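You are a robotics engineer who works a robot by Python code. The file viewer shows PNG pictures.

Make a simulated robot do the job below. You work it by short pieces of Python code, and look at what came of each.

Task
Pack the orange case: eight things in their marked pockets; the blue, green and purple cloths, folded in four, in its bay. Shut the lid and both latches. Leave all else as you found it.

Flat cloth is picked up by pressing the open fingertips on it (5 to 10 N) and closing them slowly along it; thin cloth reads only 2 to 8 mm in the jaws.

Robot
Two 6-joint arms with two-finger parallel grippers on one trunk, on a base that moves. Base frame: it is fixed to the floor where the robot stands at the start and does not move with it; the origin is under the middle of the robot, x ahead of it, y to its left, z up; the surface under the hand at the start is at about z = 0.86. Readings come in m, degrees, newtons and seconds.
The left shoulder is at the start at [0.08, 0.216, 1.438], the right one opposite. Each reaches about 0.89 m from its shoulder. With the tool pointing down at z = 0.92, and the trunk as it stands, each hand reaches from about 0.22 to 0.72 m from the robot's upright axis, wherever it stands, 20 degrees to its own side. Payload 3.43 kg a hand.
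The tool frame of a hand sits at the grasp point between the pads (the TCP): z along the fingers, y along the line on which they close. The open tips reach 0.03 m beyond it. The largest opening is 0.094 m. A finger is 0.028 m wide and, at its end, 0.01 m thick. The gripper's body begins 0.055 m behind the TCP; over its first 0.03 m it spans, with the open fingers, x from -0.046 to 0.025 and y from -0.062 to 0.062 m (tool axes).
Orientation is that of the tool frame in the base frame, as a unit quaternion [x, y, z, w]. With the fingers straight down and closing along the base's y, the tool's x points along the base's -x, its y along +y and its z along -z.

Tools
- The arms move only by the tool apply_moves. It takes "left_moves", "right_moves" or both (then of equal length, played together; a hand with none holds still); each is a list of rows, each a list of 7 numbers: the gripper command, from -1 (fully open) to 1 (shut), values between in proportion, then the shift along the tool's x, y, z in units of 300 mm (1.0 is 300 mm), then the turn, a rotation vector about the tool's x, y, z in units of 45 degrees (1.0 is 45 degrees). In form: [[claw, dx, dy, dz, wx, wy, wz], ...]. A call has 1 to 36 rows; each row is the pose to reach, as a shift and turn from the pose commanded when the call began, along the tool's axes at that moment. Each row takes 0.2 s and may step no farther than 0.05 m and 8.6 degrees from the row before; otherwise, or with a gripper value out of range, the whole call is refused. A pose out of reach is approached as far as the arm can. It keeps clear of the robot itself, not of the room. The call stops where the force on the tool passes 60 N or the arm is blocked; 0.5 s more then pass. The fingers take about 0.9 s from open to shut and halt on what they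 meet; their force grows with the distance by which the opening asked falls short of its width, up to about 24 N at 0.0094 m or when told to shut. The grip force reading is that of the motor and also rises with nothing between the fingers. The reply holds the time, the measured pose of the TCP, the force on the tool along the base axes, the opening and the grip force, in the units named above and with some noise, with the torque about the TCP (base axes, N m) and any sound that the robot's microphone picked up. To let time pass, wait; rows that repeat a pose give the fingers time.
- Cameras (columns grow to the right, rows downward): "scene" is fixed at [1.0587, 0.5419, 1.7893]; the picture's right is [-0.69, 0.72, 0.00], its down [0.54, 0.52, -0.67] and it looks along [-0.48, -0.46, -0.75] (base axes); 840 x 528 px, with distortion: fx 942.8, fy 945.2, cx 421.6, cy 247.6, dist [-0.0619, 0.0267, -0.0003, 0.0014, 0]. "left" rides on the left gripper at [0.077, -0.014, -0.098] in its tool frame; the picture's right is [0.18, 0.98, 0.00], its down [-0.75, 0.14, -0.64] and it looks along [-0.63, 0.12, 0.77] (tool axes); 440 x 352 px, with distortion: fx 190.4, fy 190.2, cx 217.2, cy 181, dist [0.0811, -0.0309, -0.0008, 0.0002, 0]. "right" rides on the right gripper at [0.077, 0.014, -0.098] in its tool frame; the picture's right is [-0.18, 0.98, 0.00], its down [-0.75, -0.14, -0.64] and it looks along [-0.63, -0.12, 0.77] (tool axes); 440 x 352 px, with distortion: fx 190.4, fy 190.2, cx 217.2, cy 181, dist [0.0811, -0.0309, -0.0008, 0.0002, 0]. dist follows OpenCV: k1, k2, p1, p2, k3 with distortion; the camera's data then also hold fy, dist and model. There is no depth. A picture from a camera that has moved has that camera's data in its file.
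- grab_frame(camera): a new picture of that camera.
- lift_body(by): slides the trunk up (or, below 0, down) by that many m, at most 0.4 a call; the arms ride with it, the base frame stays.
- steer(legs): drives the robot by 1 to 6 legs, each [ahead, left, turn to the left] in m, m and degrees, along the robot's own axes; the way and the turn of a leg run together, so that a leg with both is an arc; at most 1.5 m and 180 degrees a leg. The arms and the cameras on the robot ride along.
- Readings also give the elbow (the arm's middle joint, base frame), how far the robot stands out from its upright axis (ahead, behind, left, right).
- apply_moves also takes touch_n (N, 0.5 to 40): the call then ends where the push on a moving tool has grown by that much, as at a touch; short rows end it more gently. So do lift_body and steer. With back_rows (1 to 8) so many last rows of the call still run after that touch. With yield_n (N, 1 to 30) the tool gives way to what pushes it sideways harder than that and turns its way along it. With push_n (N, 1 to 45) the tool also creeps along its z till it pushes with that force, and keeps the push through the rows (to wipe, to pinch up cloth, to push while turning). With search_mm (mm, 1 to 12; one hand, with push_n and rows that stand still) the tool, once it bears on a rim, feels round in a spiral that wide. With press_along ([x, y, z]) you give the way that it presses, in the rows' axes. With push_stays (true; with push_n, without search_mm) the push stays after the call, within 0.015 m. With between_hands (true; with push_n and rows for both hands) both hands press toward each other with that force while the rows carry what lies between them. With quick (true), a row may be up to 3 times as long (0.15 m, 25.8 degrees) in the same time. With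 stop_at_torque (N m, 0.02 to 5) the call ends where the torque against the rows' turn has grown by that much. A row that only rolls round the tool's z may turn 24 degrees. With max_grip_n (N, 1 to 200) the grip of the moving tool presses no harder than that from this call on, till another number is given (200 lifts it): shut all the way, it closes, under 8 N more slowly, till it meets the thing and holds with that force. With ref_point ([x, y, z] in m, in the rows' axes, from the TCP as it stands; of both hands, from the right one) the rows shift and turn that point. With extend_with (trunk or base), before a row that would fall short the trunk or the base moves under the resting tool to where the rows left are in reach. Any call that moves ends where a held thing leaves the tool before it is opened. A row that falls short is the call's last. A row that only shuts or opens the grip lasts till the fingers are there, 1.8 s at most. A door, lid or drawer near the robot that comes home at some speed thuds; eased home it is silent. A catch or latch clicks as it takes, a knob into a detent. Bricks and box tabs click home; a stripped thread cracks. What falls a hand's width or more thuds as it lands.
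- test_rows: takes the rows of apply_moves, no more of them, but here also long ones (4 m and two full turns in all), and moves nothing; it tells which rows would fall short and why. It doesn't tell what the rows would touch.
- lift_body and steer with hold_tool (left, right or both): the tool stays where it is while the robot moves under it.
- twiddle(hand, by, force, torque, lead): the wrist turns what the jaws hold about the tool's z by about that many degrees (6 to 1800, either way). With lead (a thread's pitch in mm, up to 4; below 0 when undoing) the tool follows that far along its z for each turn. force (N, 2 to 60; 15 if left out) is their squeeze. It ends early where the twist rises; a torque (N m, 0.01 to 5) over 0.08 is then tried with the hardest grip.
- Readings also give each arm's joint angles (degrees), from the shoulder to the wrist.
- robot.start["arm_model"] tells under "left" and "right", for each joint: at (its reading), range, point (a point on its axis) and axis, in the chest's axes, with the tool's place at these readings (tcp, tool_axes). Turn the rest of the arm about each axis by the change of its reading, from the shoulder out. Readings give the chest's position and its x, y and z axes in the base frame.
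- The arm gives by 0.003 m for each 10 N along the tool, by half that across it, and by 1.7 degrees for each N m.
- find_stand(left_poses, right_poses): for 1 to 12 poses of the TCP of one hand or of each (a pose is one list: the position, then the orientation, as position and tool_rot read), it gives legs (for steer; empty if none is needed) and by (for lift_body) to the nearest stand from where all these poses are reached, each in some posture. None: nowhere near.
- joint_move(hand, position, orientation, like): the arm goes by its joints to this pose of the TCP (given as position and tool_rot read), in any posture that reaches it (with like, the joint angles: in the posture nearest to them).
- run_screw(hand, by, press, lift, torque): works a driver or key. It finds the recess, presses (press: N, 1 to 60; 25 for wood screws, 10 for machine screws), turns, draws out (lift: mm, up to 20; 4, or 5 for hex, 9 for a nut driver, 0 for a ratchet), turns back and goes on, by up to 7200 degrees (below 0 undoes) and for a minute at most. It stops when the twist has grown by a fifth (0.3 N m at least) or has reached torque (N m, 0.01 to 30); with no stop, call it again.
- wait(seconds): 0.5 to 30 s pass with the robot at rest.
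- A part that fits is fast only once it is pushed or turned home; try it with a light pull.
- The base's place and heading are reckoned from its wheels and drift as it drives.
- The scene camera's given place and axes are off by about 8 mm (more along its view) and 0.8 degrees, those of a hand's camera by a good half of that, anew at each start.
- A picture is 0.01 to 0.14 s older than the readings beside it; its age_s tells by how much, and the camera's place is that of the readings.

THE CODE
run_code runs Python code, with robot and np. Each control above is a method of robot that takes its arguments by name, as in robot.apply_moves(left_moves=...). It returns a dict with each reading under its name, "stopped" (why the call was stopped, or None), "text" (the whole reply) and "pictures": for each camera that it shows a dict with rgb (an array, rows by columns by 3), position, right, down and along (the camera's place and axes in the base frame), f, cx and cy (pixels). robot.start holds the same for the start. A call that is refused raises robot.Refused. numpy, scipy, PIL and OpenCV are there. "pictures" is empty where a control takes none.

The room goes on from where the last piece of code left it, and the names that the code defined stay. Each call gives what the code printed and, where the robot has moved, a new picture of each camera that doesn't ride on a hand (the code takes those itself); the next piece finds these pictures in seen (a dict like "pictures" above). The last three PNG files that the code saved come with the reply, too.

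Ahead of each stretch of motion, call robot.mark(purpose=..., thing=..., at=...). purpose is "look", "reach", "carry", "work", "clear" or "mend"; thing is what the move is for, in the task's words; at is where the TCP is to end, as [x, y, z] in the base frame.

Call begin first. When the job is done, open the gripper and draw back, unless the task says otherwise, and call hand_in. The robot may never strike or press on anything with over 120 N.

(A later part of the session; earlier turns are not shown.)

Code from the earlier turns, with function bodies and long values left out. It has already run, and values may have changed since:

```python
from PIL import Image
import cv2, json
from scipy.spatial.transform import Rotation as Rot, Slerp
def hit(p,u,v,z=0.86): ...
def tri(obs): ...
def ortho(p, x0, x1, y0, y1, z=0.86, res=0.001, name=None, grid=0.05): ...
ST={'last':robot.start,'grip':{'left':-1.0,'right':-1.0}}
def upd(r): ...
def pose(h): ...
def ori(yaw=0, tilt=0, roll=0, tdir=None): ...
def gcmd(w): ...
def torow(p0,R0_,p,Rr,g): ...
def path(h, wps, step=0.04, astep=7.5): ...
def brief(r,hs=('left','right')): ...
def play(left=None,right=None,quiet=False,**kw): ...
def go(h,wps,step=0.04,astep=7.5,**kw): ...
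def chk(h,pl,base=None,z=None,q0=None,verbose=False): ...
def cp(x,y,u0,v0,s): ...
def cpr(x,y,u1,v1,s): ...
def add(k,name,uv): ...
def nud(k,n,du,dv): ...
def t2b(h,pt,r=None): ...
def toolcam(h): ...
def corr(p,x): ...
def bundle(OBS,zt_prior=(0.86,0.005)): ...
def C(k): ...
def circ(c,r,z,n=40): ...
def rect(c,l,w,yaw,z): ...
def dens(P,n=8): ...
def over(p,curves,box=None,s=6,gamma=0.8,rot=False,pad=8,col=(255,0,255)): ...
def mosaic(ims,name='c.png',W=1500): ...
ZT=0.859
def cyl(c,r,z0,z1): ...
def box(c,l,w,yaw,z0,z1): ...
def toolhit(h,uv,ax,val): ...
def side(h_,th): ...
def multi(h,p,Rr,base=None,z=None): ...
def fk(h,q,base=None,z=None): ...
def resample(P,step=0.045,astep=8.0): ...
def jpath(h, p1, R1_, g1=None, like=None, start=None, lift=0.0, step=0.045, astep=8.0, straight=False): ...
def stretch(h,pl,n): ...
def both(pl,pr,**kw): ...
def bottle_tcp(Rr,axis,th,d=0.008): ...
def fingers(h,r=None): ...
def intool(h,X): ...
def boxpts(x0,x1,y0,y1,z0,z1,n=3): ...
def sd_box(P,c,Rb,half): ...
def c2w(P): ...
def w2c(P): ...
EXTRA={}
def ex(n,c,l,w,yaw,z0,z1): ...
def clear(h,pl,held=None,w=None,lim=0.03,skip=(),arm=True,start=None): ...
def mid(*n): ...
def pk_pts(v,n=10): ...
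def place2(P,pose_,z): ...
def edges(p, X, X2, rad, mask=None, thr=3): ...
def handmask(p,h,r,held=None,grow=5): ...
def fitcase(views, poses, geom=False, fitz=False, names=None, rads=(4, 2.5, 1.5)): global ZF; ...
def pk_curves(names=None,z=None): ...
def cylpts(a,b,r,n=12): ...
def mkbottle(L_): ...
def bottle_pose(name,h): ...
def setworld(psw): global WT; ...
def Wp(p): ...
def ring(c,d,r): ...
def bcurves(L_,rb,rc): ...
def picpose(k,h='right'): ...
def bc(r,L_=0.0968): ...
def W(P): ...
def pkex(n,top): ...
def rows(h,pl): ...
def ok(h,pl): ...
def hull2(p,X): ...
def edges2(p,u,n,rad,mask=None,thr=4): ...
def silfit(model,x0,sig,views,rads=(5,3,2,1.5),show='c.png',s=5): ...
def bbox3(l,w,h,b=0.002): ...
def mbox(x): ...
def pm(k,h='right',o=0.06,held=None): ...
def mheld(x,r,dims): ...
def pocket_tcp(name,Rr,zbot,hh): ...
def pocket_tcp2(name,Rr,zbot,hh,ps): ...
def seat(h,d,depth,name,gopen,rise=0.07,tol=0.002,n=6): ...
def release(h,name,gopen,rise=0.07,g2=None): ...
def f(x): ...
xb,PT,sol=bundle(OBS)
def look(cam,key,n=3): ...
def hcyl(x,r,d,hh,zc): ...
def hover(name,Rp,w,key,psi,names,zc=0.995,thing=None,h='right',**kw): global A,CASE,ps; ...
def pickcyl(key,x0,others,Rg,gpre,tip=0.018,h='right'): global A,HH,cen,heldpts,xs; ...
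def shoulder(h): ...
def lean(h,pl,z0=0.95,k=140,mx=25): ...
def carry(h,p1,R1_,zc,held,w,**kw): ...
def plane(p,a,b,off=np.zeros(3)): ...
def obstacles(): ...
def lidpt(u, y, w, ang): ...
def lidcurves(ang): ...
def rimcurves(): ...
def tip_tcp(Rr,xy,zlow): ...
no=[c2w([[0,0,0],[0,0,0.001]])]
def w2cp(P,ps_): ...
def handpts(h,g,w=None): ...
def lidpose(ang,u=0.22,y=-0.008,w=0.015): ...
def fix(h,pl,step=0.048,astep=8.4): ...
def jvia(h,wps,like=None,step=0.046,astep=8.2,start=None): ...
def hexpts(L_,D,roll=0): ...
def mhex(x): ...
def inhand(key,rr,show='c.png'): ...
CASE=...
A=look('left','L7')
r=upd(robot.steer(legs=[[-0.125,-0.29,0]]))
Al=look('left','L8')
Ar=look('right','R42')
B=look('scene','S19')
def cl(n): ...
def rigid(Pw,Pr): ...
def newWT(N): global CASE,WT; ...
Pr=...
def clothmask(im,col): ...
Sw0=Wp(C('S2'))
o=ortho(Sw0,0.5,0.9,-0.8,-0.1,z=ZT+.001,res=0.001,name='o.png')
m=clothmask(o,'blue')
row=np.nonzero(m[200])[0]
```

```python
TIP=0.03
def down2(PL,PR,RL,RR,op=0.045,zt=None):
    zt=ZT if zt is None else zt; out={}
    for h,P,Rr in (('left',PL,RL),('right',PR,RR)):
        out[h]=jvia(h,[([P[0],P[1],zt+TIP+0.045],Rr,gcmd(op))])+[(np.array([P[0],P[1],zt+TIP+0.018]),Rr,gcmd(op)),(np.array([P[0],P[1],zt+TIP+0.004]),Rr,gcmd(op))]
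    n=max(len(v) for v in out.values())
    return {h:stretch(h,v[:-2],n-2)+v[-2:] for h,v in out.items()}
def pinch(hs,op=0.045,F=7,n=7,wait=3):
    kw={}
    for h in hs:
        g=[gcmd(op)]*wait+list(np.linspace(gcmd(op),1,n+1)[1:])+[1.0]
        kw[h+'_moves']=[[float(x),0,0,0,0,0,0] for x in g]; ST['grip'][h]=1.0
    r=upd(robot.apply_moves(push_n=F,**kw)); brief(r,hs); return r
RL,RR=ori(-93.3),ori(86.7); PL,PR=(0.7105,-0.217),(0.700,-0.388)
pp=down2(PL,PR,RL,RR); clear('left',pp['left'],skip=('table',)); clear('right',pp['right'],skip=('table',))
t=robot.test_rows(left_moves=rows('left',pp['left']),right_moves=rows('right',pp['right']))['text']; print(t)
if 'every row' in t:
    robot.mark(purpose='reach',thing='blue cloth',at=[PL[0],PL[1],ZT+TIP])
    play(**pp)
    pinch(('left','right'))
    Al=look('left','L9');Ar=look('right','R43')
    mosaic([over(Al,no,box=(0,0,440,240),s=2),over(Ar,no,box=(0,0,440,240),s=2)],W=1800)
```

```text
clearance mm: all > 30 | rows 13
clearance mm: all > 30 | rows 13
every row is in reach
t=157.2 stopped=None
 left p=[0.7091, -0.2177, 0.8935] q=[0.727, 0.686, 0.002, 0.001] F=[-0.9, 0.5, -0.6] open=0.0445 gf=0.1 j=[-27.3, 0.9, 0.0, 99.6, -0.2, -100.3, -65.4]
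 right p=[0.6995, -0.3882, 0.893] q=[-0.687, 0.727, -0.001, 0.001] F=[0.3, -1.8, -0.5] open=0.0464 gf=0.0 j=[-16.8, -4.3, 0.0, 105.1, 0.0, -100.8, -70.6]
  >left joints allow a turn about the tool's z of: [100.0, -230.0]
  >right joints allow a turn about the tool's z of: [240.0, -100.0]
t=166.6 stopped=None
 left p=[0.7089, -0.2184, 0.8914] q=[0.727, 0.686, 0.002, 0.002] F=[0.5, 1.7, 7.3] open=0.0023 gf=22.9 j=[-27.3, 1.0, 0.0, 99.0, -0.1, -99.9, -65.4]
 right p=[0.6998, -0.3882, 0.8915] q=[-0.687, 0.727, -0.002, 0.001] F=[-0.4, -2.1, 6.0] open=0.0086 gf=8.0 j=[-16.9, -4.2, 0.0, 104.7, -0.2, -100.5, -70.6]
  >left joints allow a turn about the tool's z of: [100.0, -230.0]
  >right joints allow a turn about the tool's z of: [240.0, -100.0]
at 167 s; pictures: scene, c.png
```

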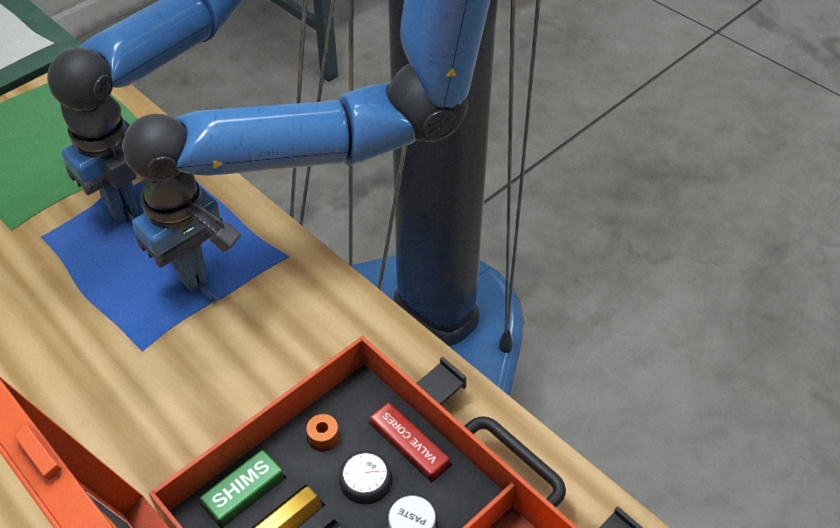

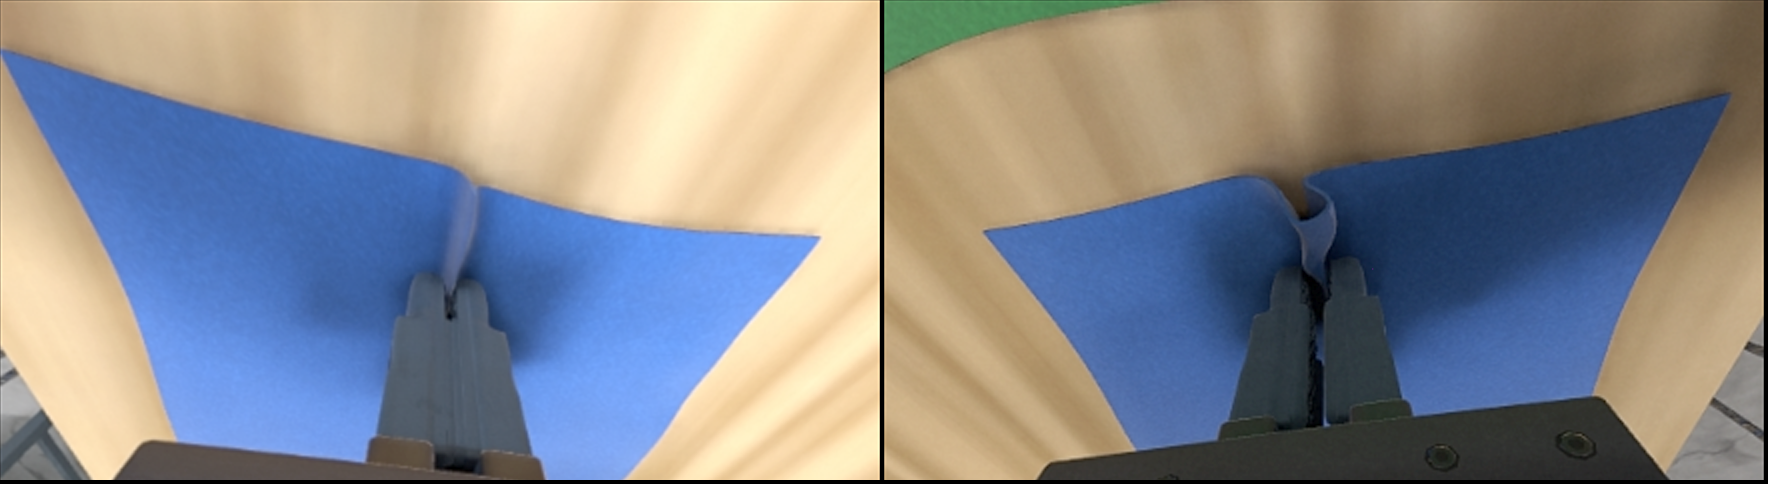

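```python
robot.mark(purpose='work',thing='blue cloth',at=[0.745,-0.218,1.01])
pL,_=pose('left');pR,_=pose('right')
r=play(left=[(pL+[0,0,0.003],RL,1.),(pL+[0,0,0.008],RL,1.),(pL+[0,0,0.016],RL,1.)],right=[(pR+[0,0,0.003],RR,1.),(pR+[0,0,0.008],RR,1.),(pR+[0,0,0.016],RR,1.)])
fw=np.array([np.cos(np.radians(-3.3)),np.sin(np.radians(-3.3)),0]); lf=np.array([-fw[1],fw[0],0])
def tilted(Rr,deg): return Rot.from_rotvec(-lf*np.radians(deg))*Rr
def tipto(tip,Rr): return np.array(tip)-Rr.apply([0,0,TIP])
def two(tL,tR,seq,RL,RR,g=1.):
    # seq: (ahead, height of the tips, lean)
    o={}
    for h,t0,Rr in (('left',tL,RL),('right',tR,RR)):
        o[h]=[(tipto(np.r_[(t0+fw*s[0])[:2],ZT+s[1]],tilted(Rr,s[2])),tilted(Rr,s[2]),s[3] if len(s)>3 else g) for s in seq]
    return o
tL,tR=pL.copy(),pR.copy()
if r['right_opening']<0.005 and r['left_opening']<0.005:
    pp=two(tL,tR,[(0,0.04,0),(0.003,0.065,2),(0.01,0.09,6),(0.025,0.112,9),(0.045,0.125,11),(0.07,0.128,12)],RL,RR)
    chk('left',pp['left']);chk('right',pp['right'])
    play(**pp)
    Al=look('left','L10');Ar=look('right','R44');B=look('scene','S20')
    mosaic([over(Al,no,box=(0,0,440,240),s=1.5),over(Ar,no,box=(0,0,440,240),s=1.5),over(B,no,box=(0,120,280,380),s=2.5)],W=1400)
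```

```text
t=167.8 stopped=None
 left p=[0.7088, -0.2177, 0.9045] q=[0.727, 0.686, 0.001, 0.001] F=[0.8, 0.1, -1.7] open=0.0023 gf=22.8 j=[-27.2, 1.0, 0.0, 101.5, -0.1, -102.5, -65.4]
 right p=[0.7, -0.3884, 0.9046] q=[-0.684, 0.73, -0.001, -0.001] F=[0.1, 1.4, -0.6] open=0.0023 gf=24.8 j=[-16.8, -4.1, 0.0, 107.1, -0.1, -103.0, -70.1]
  >left joints allow a turn about the tool's z of: [100.0, -230.0]
  >right joints allow a turn about the tool's z of: [240.0, -100.0]
left rows 6 max err 0.0000 at 0 qmin [ -28.    2.    0.  105.   -5. -111.  -69.] qmax [ -26.    9.    0.  116.   -0. -107.  -65.]
right rows 6 max err 0.0000 at 0 qmin [ -18.   -4.    0.  111.   -4. -112.  -74.] qmax [ -16.    4.    0.  122.   -0. -107.  -71.]
t=169.6 stopped=None
 left p=[0.7729, -0.2224, 1.0161] q=[0.723, 0.683, 0.07, 0.074] F=[-0.4, 0.6, -2.1] open=0.0023 gf=23.1 j=[-25.9, 8.8, 0.0, 112.0, -4.8, -110.0, -68.9]
 right p=[0.7619, -0.3933, 1.0163] q=[-0.684, 0.722, -0.073, 0.073] F=[-1.2, -1.1, -0.2] open=0.0023 gf=24.0 j=[-15.3, 3.5, 0.0, 118.7, -3.6, -110.7, -73.8]
  >left joints allow a turn about the tool's z of: [100.0, -240.0]
  >right joints allow a turn about the tool's z of: [240.0, -90.0]
at 170 s; pictures: scene, c.png
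```

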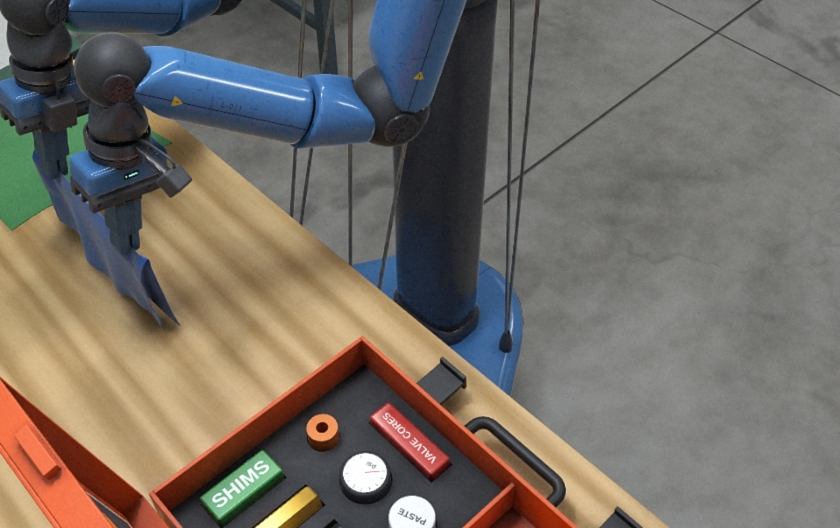

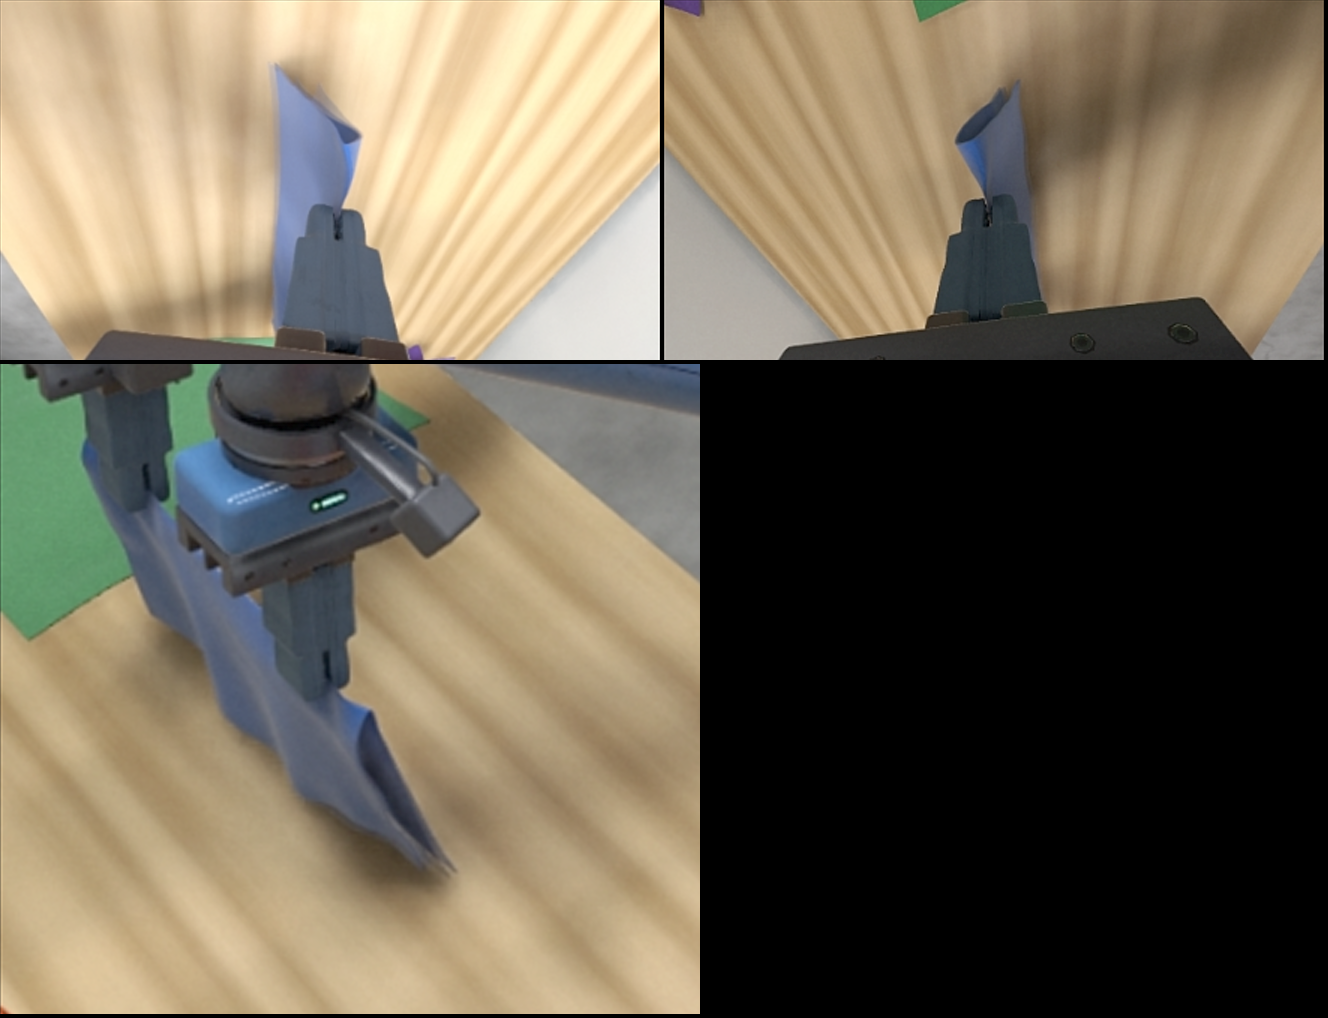

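```python
LAY=[(0.06,0.112,13),(0.044,0.092,15),(0.024,0.071,17),(0.002,0.051,19),(-0.022,0.033,21),(-0.044,0.02,23),(-0.062,0.013,24),(-0.072,0.012,24)]
pp=two(tL,tR,LAY,RL,RR); chk('left',pp['left']);chk('right',pp['right'])
play(**pp)
Al=look('left','L11');B=look('scene','S21')
robot.mark(purpose='clear',thing='blue cloth',at=[0.61,-0.213,0.95])
pp=two(tL,tR,[(-0.072,0.012,24,gcmd(0.024))],RL,RR); play(**pp,quiet=True)
pp=two(tL,tR,[(-0.080,0.026,24,gcmd(0.024)),(-0.092,0.05,22,gcmd(0.03)),(-0.095,0.075,18,gcmd(0.04))],RL,RR); play(**pp)
Al2=look('left','L12');Ar=look('right','R45');B2=look('scene','S22')
mosaic([over(Al,no,box=(0,0,440,240),s=1.5),over(Al2,no,box=(0,0,440,240),s=1.5),over(B,no,box=(40,130,320,360),s=2.3),over(B2,no,box=(40,130,320,360),s=2.3)],W=1400)
```

```text
left rows 8 max err 0.0000 at 6 qmin [ -46.  -21.    0.  113.  -16. -106.  -68.] qmax [-27.   6.   0. 118.  -5. -79. -46.]
right rows 8 max err 0.0000 at 7 qmin [ -35.  -28.    0.  119.  -15. -107.  -73.] qmax [-16.   0.   0. 122.  -4. -75. -51.]
t=173.5 stopped=None
 left p=[0.6258, -0.2138, 0.8986] q=[0.712, 0.671, 0.14, 0.153] F=[-1.0, -1.6, -1.0] open=0.0023 gf=22.4 j=[-45.2, -21.4, 0.0, 117.8, -15.9, -78.5, -46.9]
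 right p=[0.6158, -0.3838, 0.8986] q=[-0.67, 0.712, -0.152, 0.144] F=[-0.8, -1.9, -1.4] open=0.0023 gf=23.8 j=[-34.8, -28.4, 0.0, 122.1, -14.9, -74.5, -50.9]
  >left joints allow a turn about the tool's z of: [120.0, -210.0]
  >right joints allow a turn about the tool's z of: [220.0, -120.0]
t=175.4 stopped=None
 left p=[0.605, -0.2131, 0.962] q=[0.717, 0.679, 0.107, 0.113] F=[-0.8, 0.5, -2.3] open=0.0402 gf=0.1 j=[-45.9, -20.1, 0.0, 129.7, -12.3, -96.4, -49.3]
 right p=[0.5945, -0.3826, 0.962] q=[-0.681, 0.716, -0.113, 0.107] F=[-0.3, -0.7, -2.5] open=0.0402 gf=0.1 j=[-35.0, -27.9, 0.0, 134.7, -10.8, -92.3, -54.6]
  >left joints allow a turn about the tool's z of: [120.0, -220.0]
  >right joints allow a turn about the tool's z of: [220.0, -110.0]
at 175 s; pictures: scene, c.png
```

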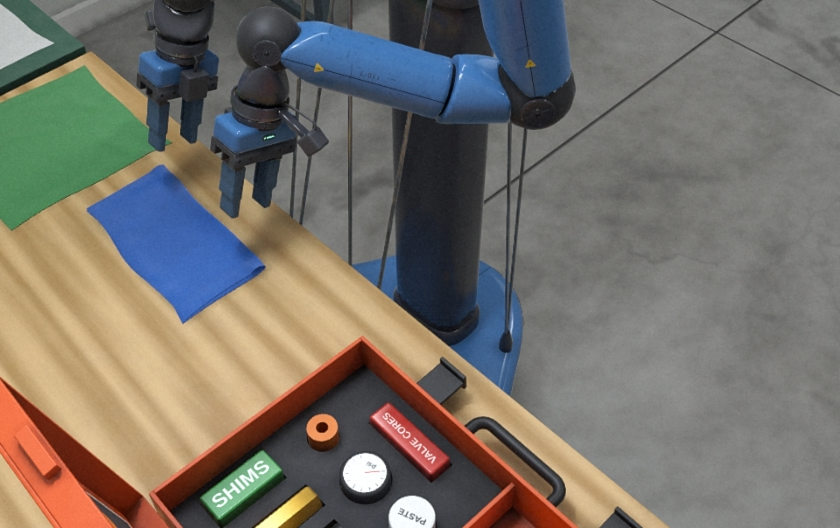

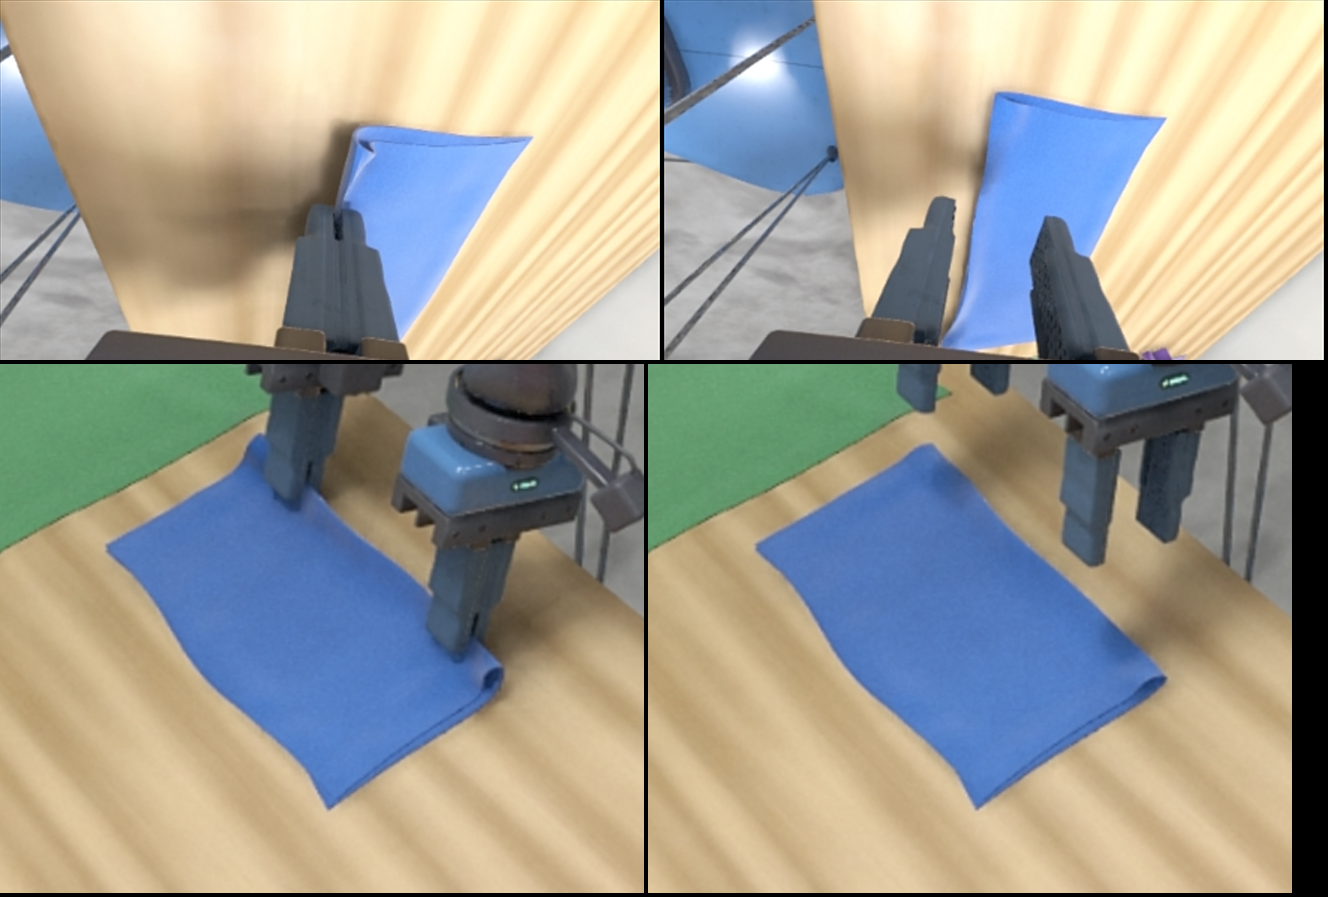

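```python
def measure(p,col,x0,x1,y0,y1,z=None,name='o.png',res=0.001):
    o=ortho(p,x0,x1,y0,y1,z=z or ZT+.003,res=res,name=name); m=clothmask(o,col)
    m=cv2.morphologyEx(m,cv2.MORPH_OPEN,np.ones((3,3))); n,lab,st,ce=cv2.connectedComponentsWithStats(m); k=1+np.argmax(st[1:,4]); rr_,cc=np.nonzero(lab==k)
    P=np.c_[x1-rr_*res,y1-cc*res]; (c,(a,b),ang)=cv2.minAreaRect((P*1000).astype(np.float32))
    if a<b: a,b,ang=b,a,ang+90
    print('centroid',P.mean(0),'rect centre',np.array(c)/1000,'size',round(a),round(b),'long axis',round(ang%180,1),'area cm2',round(len(P)*res*res*1e4))
    return P.mean(0),ang%180,P
c,ang,P=measure(Wp(C('S22')),'blue',0.55,0.85,-0.48,-0.12,res=0.0005)
```

```text
centroid [ 0.6822 -0.2999] rect centre [ 0.6839 -0.3024] size 265 133 long axis 85.3 area cm2 327
at 175 s; pictures: o.png
```

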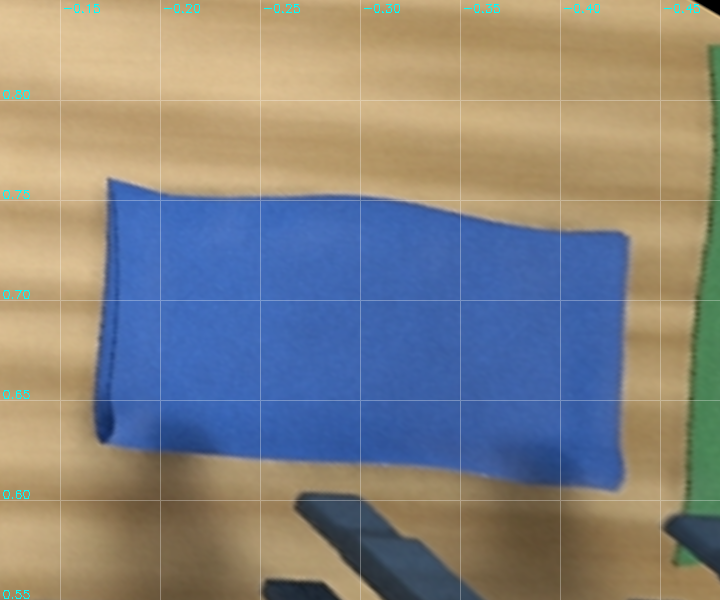

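```python
def pinch(hs,op=0.045,F=7,n=4,wait=2):
    kw={}
    for h in hs:
        g=[gcmd(op)]*wait+list(np.linspace(gcmd(op),1,n+1)[1:])
        kw[h+'_moves']=[[float(x),0,0,0,0,0,0] for x in g]; ST['grip'][h]=1.0
    r=upd(robot.apply_moves(push_n=F,**kw)); brief(r,hs); return r
R2_=ori(-3.5)
pl=jvia('left',[([c[0],c[1],ZT+TIP+0.05],R2_,gcmd(0.05))])+[(np.array([c[0],c[1],ZT+TIP+0.022]),R2_,gcmd(0.05)),(np.array([c[0],c[1],ZT+TIP+0.006]),R2_,gcmd(0.05))]
pr=jvia('right',[([0.66,-0.58,0.965],ori(87,6,tdir=-10),gcmd(0.045)),([0.687,-0.686,0.955],ori(86.7),gcmd(0.045))])
n=len(pl); pr=stretch('right',pr,max(len(pr),n-4))
t=robot.test_rows(left_moves=rows('left',pl),right_moves=rows('right',pr+[pr[-1]]*(n-len(pr))))['text']; print(t,len(pl),len(pr))
if 'every row' in t:
    robot.mark(purpose='reach',thing='blue cloth',at=[float(c[0]),float(c[1]),ZT+TIP])
    play(left=pl,right=pr,quiet=True)
    pinch(('left',),0.05)
    Al=look('left','L13');B=look('scene','S23')
    mosaic([over(Al,no,box=(0,0,440,240),s=2),over(B,no,box=(40,130,320,360),s=2.3)],W=1800)
```

```text
every row is in reach 14 10
t=181.7 stopped=None
 left p=[0.6816, -0.3004, 0.892] q=[0.031, 1.0, -0.001, 0.003] F=[-0.5, 0.1, 7.8] open=0.0101 gf=23.6 j=[-40.1, 4.6, 0.0, 95.0, -0.2, -99.2, 37.2]
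  >left joints allow a turn about the tool's z of: [210.0, -130.0]
at 182 s; pictures: scene, c.png
```

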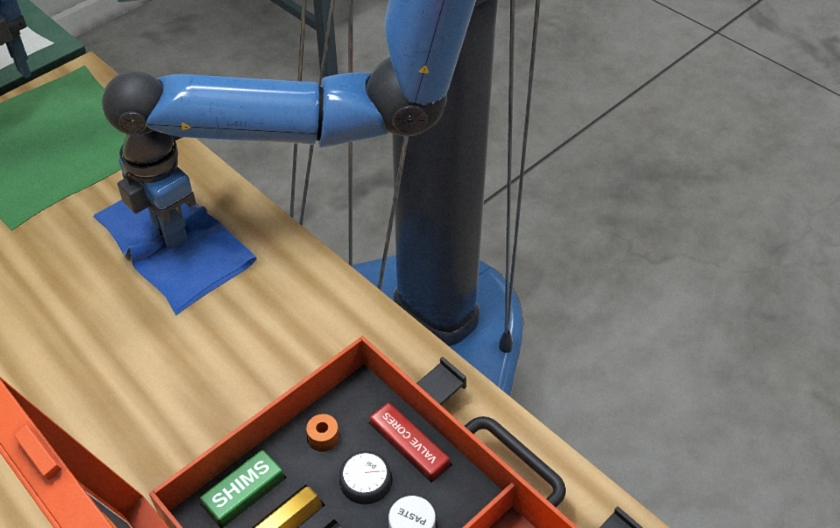

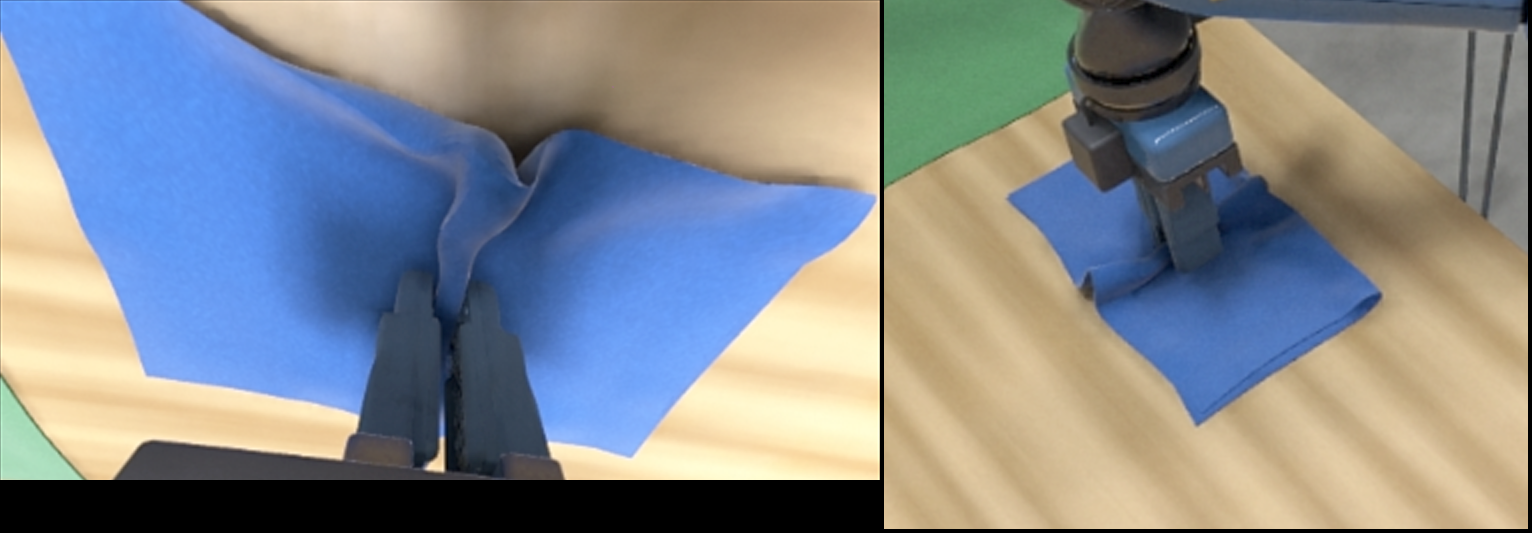

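```python
p0,_=pose('left'); robot.mark(purpose='carry',thing='blue cloth',at=[0.78,0.35,0.9])
pl=[(p0+[0,0,z],R2_,1.) for z in (0.004,0.012,0.03,0.055,0.08)]
pl+=[(tipto(p0+[dx,dy,z-TIP],Rr),Rr,1.) for dx,dy,z,Rr in ((0.003,0.0,0.105,ori(-3.5,5)),(0.01,0.004,0.13,ori(-3.5,10)),(0.02,0.012,0.15,ori(-3.5,15)))]
chk('left',pl); r=play(left=pl)
Al=look('left','L14');B=look('scene','S24')
mosaic([over(Al,no,box=(0,0,440,240),s=2),over(B,no,box=(40,130,260,360),s=3)],W=1800)
```

```text
left rows 8 max err 0.0001 at 6 qmin [ -42.    5.    0.   95.  -10. -115.   34.] qmax [ -40.    7.    0.  121.    0. -100.   37.]
t=183.8 stopped=None
 left p=[0.6943, -0.2865, 1.0371] q=[0.031, 0.991, -0.003, 0.13] F=[-0.4, -0.2, -2.0] open=0.0101 gf=23.0 j=[-42.2, 4.6, 0.0, 121.1, -10.3, -113.8, 34.1]
  >left joints allow a turn about the tool's z of: [200.0, -130.0]
at 184 s; pictures: scene, c.png
```

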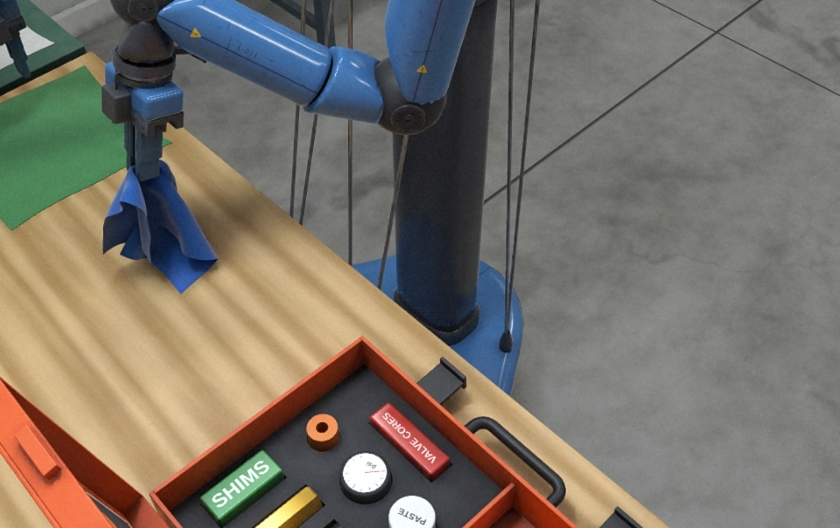

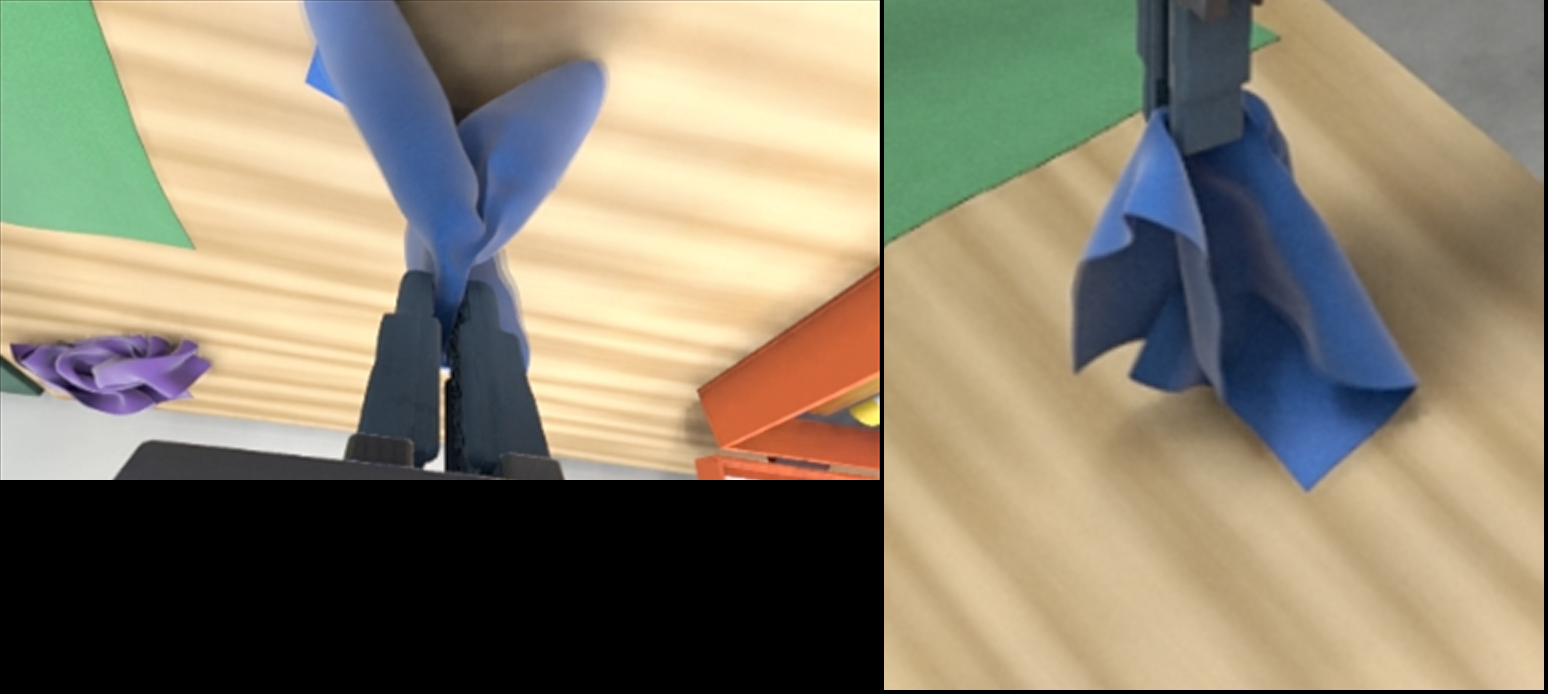

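```python
B=look('scene','S25',6); Al=look('left','L15',4)
mosaic([over(B,no,box=(85,150,235,305),s=5,gamma=0.6),over(Al,no,box=(120,0,330,200),s=3.5,gamma=0.9)],W=1600)
Bw=Wp(B)
print('corner on table',hit(Bw,*cp(1308-884,490,40,130,3),ZT),'crease end',tri([(Bw,*cp(1418-884,387,40,130,3)),(Al,*cp(603,68,0,0,2))]), 'other corner',tri([(Bw,*cp(1131-884,378,40,130,3)),(Al,*cp(306,82,0,0,2))]))
```

```text
corner on table [ 0.7315 -0.2168  0.859 ] crease end (array([ 0.6668, -0.2191,  0.8702]), [0.00041231915358342155, 0.0004123191535833276]) other corner (array([ 0.7232, -0.3913,  0.788 ]), [0.0005681747718884175, 0.0005681747718883067])
at 185 s; pictures: c.png
```

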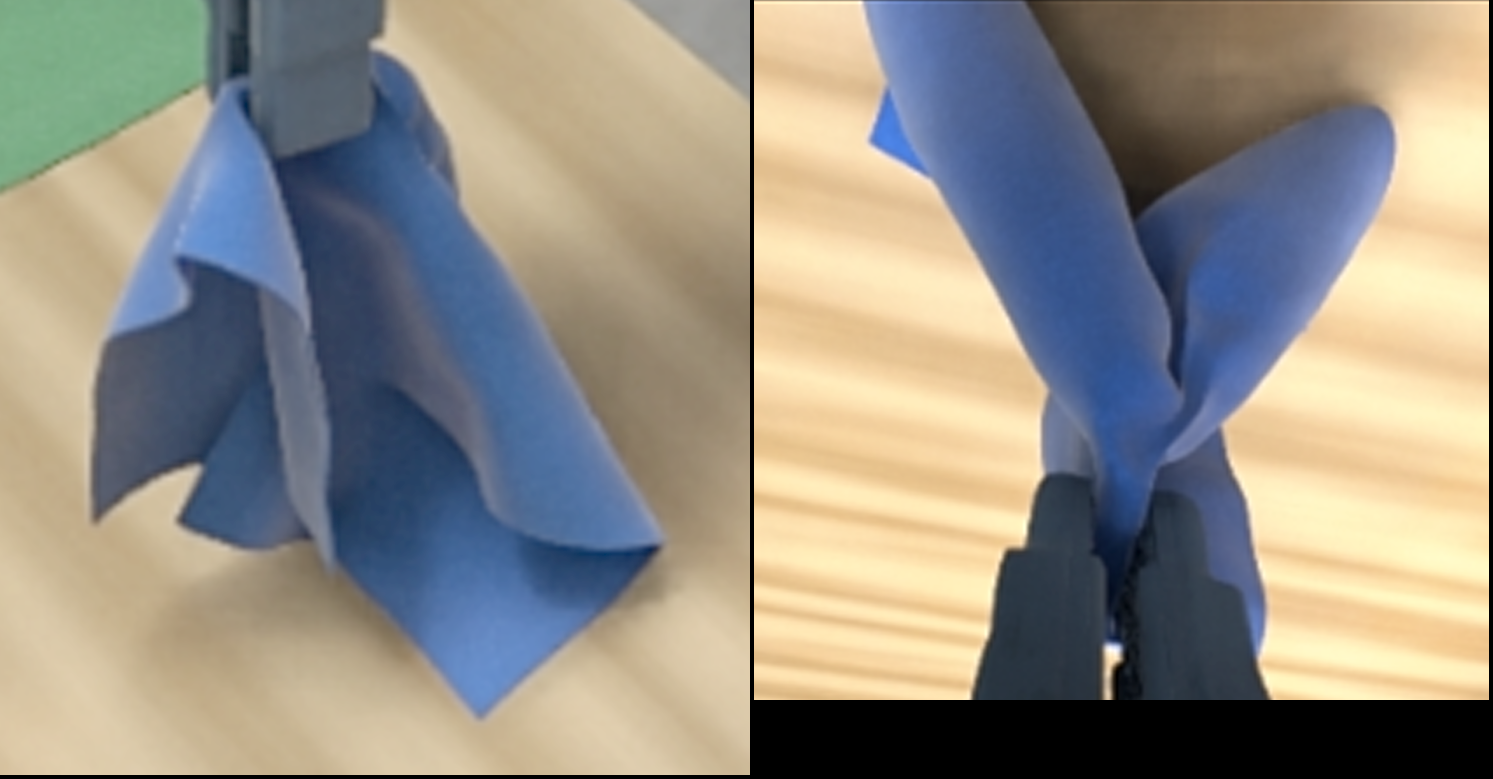

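```python
robot.mark(purpose='mend',thing='blue cloth',at=[0.645,-0.295,0.905])
t0=t2b('left',[0,0,TIP])
seq=[(-0.012,-0.003,0.138,13),(-0.022,-0.005,0.122,11),(-0.03,-0.006,0.104,9),(-0.036,-0.007,0.086,7),(-0.041,-0.007,0.068,5),(-0.045,-0.007,0.05,3),(-0.048,-0.007,0.034,1),(-0.05,-0.007,0.02,0),(-0.052,-0.007,0.012,0)]
pl=[(tipto([t0[0]+a,t0[1]+b_,ZT+z],ori(-3.5,l)),ori(-3.5,l),1.) for a,b_,z,l in seq]
play(left=pl,quiet=True); B1=look('scene','S26')
go('left',[(None,None,gcmd(0.035))],quiet=True); p0,_=pose('left')
go('left',[(p0+[0,0,0.025],None),(p0+[-0.01,0.02,0.07],ori(-3.5,8))])
Al=look('left','L16');B=look('scene','S27')
mosaic([over(B1,no,box=(60,150,300,340),s=3,gamma=0.7),over(B,no,box=(60,150,300,340),s=3,gamma=0.7),over(Al,no,box=(0,0,440,240),s=2)],W=1500)
```

```text
t=188.9 stopped=None
 left p=[0.6403, -0.2748, 0.9708] q=[0.031, 0.997, -0.007, 0.069] F=[0.0, 1.1, -1.2] open=0.0351 gf=0.0 j=[-44.2, -4.1, 0.0, 118.9, -5.0, -108.3, 39.5]
  >left joints allow a turn about the tool's z of: [210.0, -130.0]
at 189 s; pictures: scene, c.png
```

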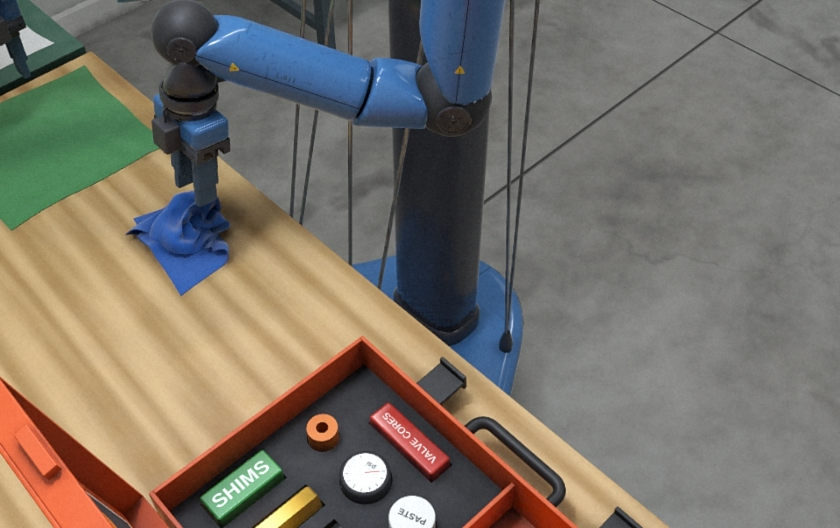

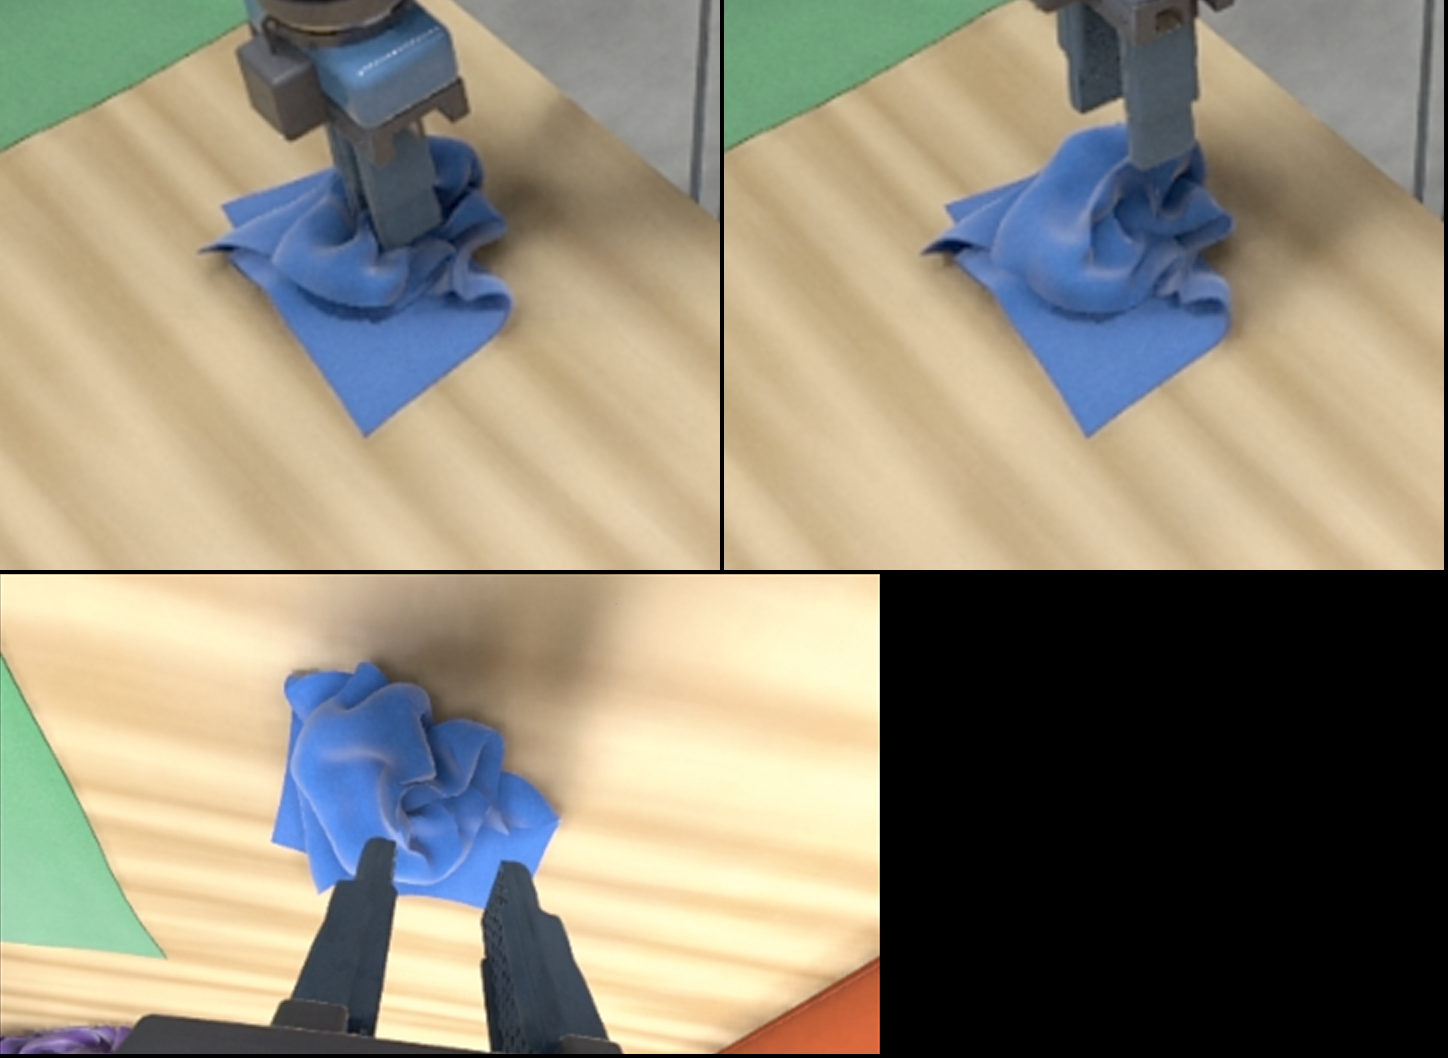

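```python
B=Wp(look('scene','S27',6))
ortho(B,0.58,0.80,-0.42,-0.18,z=ZT+.001,res=0.00035,name='o1.png',grid=0.02); ortho(Al,0.58,0.80,-0.42,-0.18,z=ZT+.001,res=0.00035,name='o2.png',grid=0.02)
mosaic([np.array(Image.open('o1.png')),np.array(Image.open('o2.png'))],'c.png',W=1500)
import os; os.remove('o1.png'); os.remove('o2.png')
```

```text
at 189 s; pictures: c.png
```

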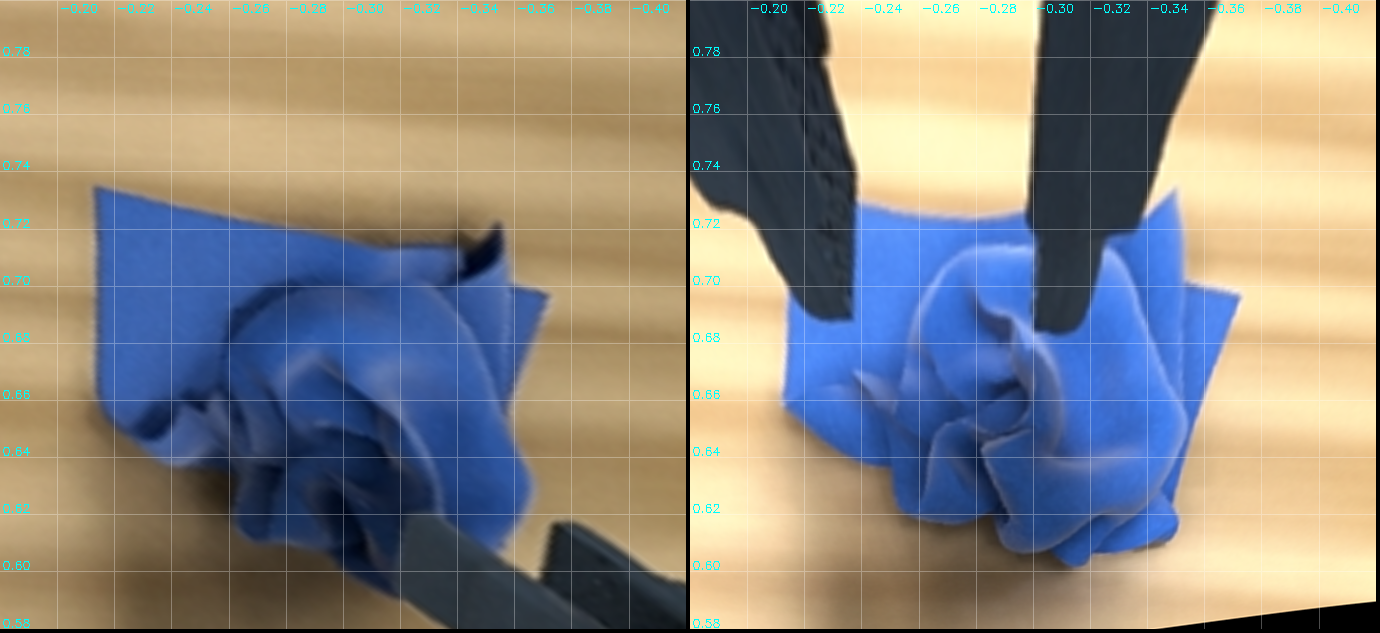

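```python
RL=ori(-98); RR=ori(75); PL=(0.7045,-0.236)
pl=jvia('left',[([PL[0],PL[1],ZT+TIP+0.055],RL,gcmd(0.036))])+[(np.array([*PL,ZT+TIP+0.022]),RL,gcmd(0.036)),(np.array([*PL,ZT+TIP+0.005]),RL,gcmd(0.036))]
pr=path('right',[([0.68,-0.45,0.95],RR,gcmd(0.03)),([0.682,-0.40,0.925],RR,gcmd(0.026))],step=0.04)
n=len(pl); pr=stretch('right',pr,n)
t=robot.test_rows(left_moves=rows('left',pl),right_moves=rows('right',pr))['text']; print(t)
if 'every row' in t:
    robot.mark(purpose='mend',thing='blue cloth',at=[*PL,ZT+TIP])
    play(left=pl,right=pr,quiet=True); pinch(('left',),0.036,n=3)
    Al=look('left','L17');Ar=look('right','R46')
    mosaic([over(Al,no,box=(60,0,400,240),s=2),over(Ar,no,box=(80,40,380,240),s=3.3,gamma=0.7)],W=1800)
```

```text
every row is in reach
t=198.9 stopped=None
 left p=[0.7036, -0.2353, 0.8916] q=[0.754, 0.657, 0.003, 0.003] F=[0.2, 0.0, 7.0] open=0.0027 gf=7.2 j=[-30.1, 1.4, 0.0, 98.7, -0.3, -99.7, -67.1]
  >left joints allow a turn about the tool's z of: [100.0, -240.0]
at 199 s; pictures: scene, c.png
```

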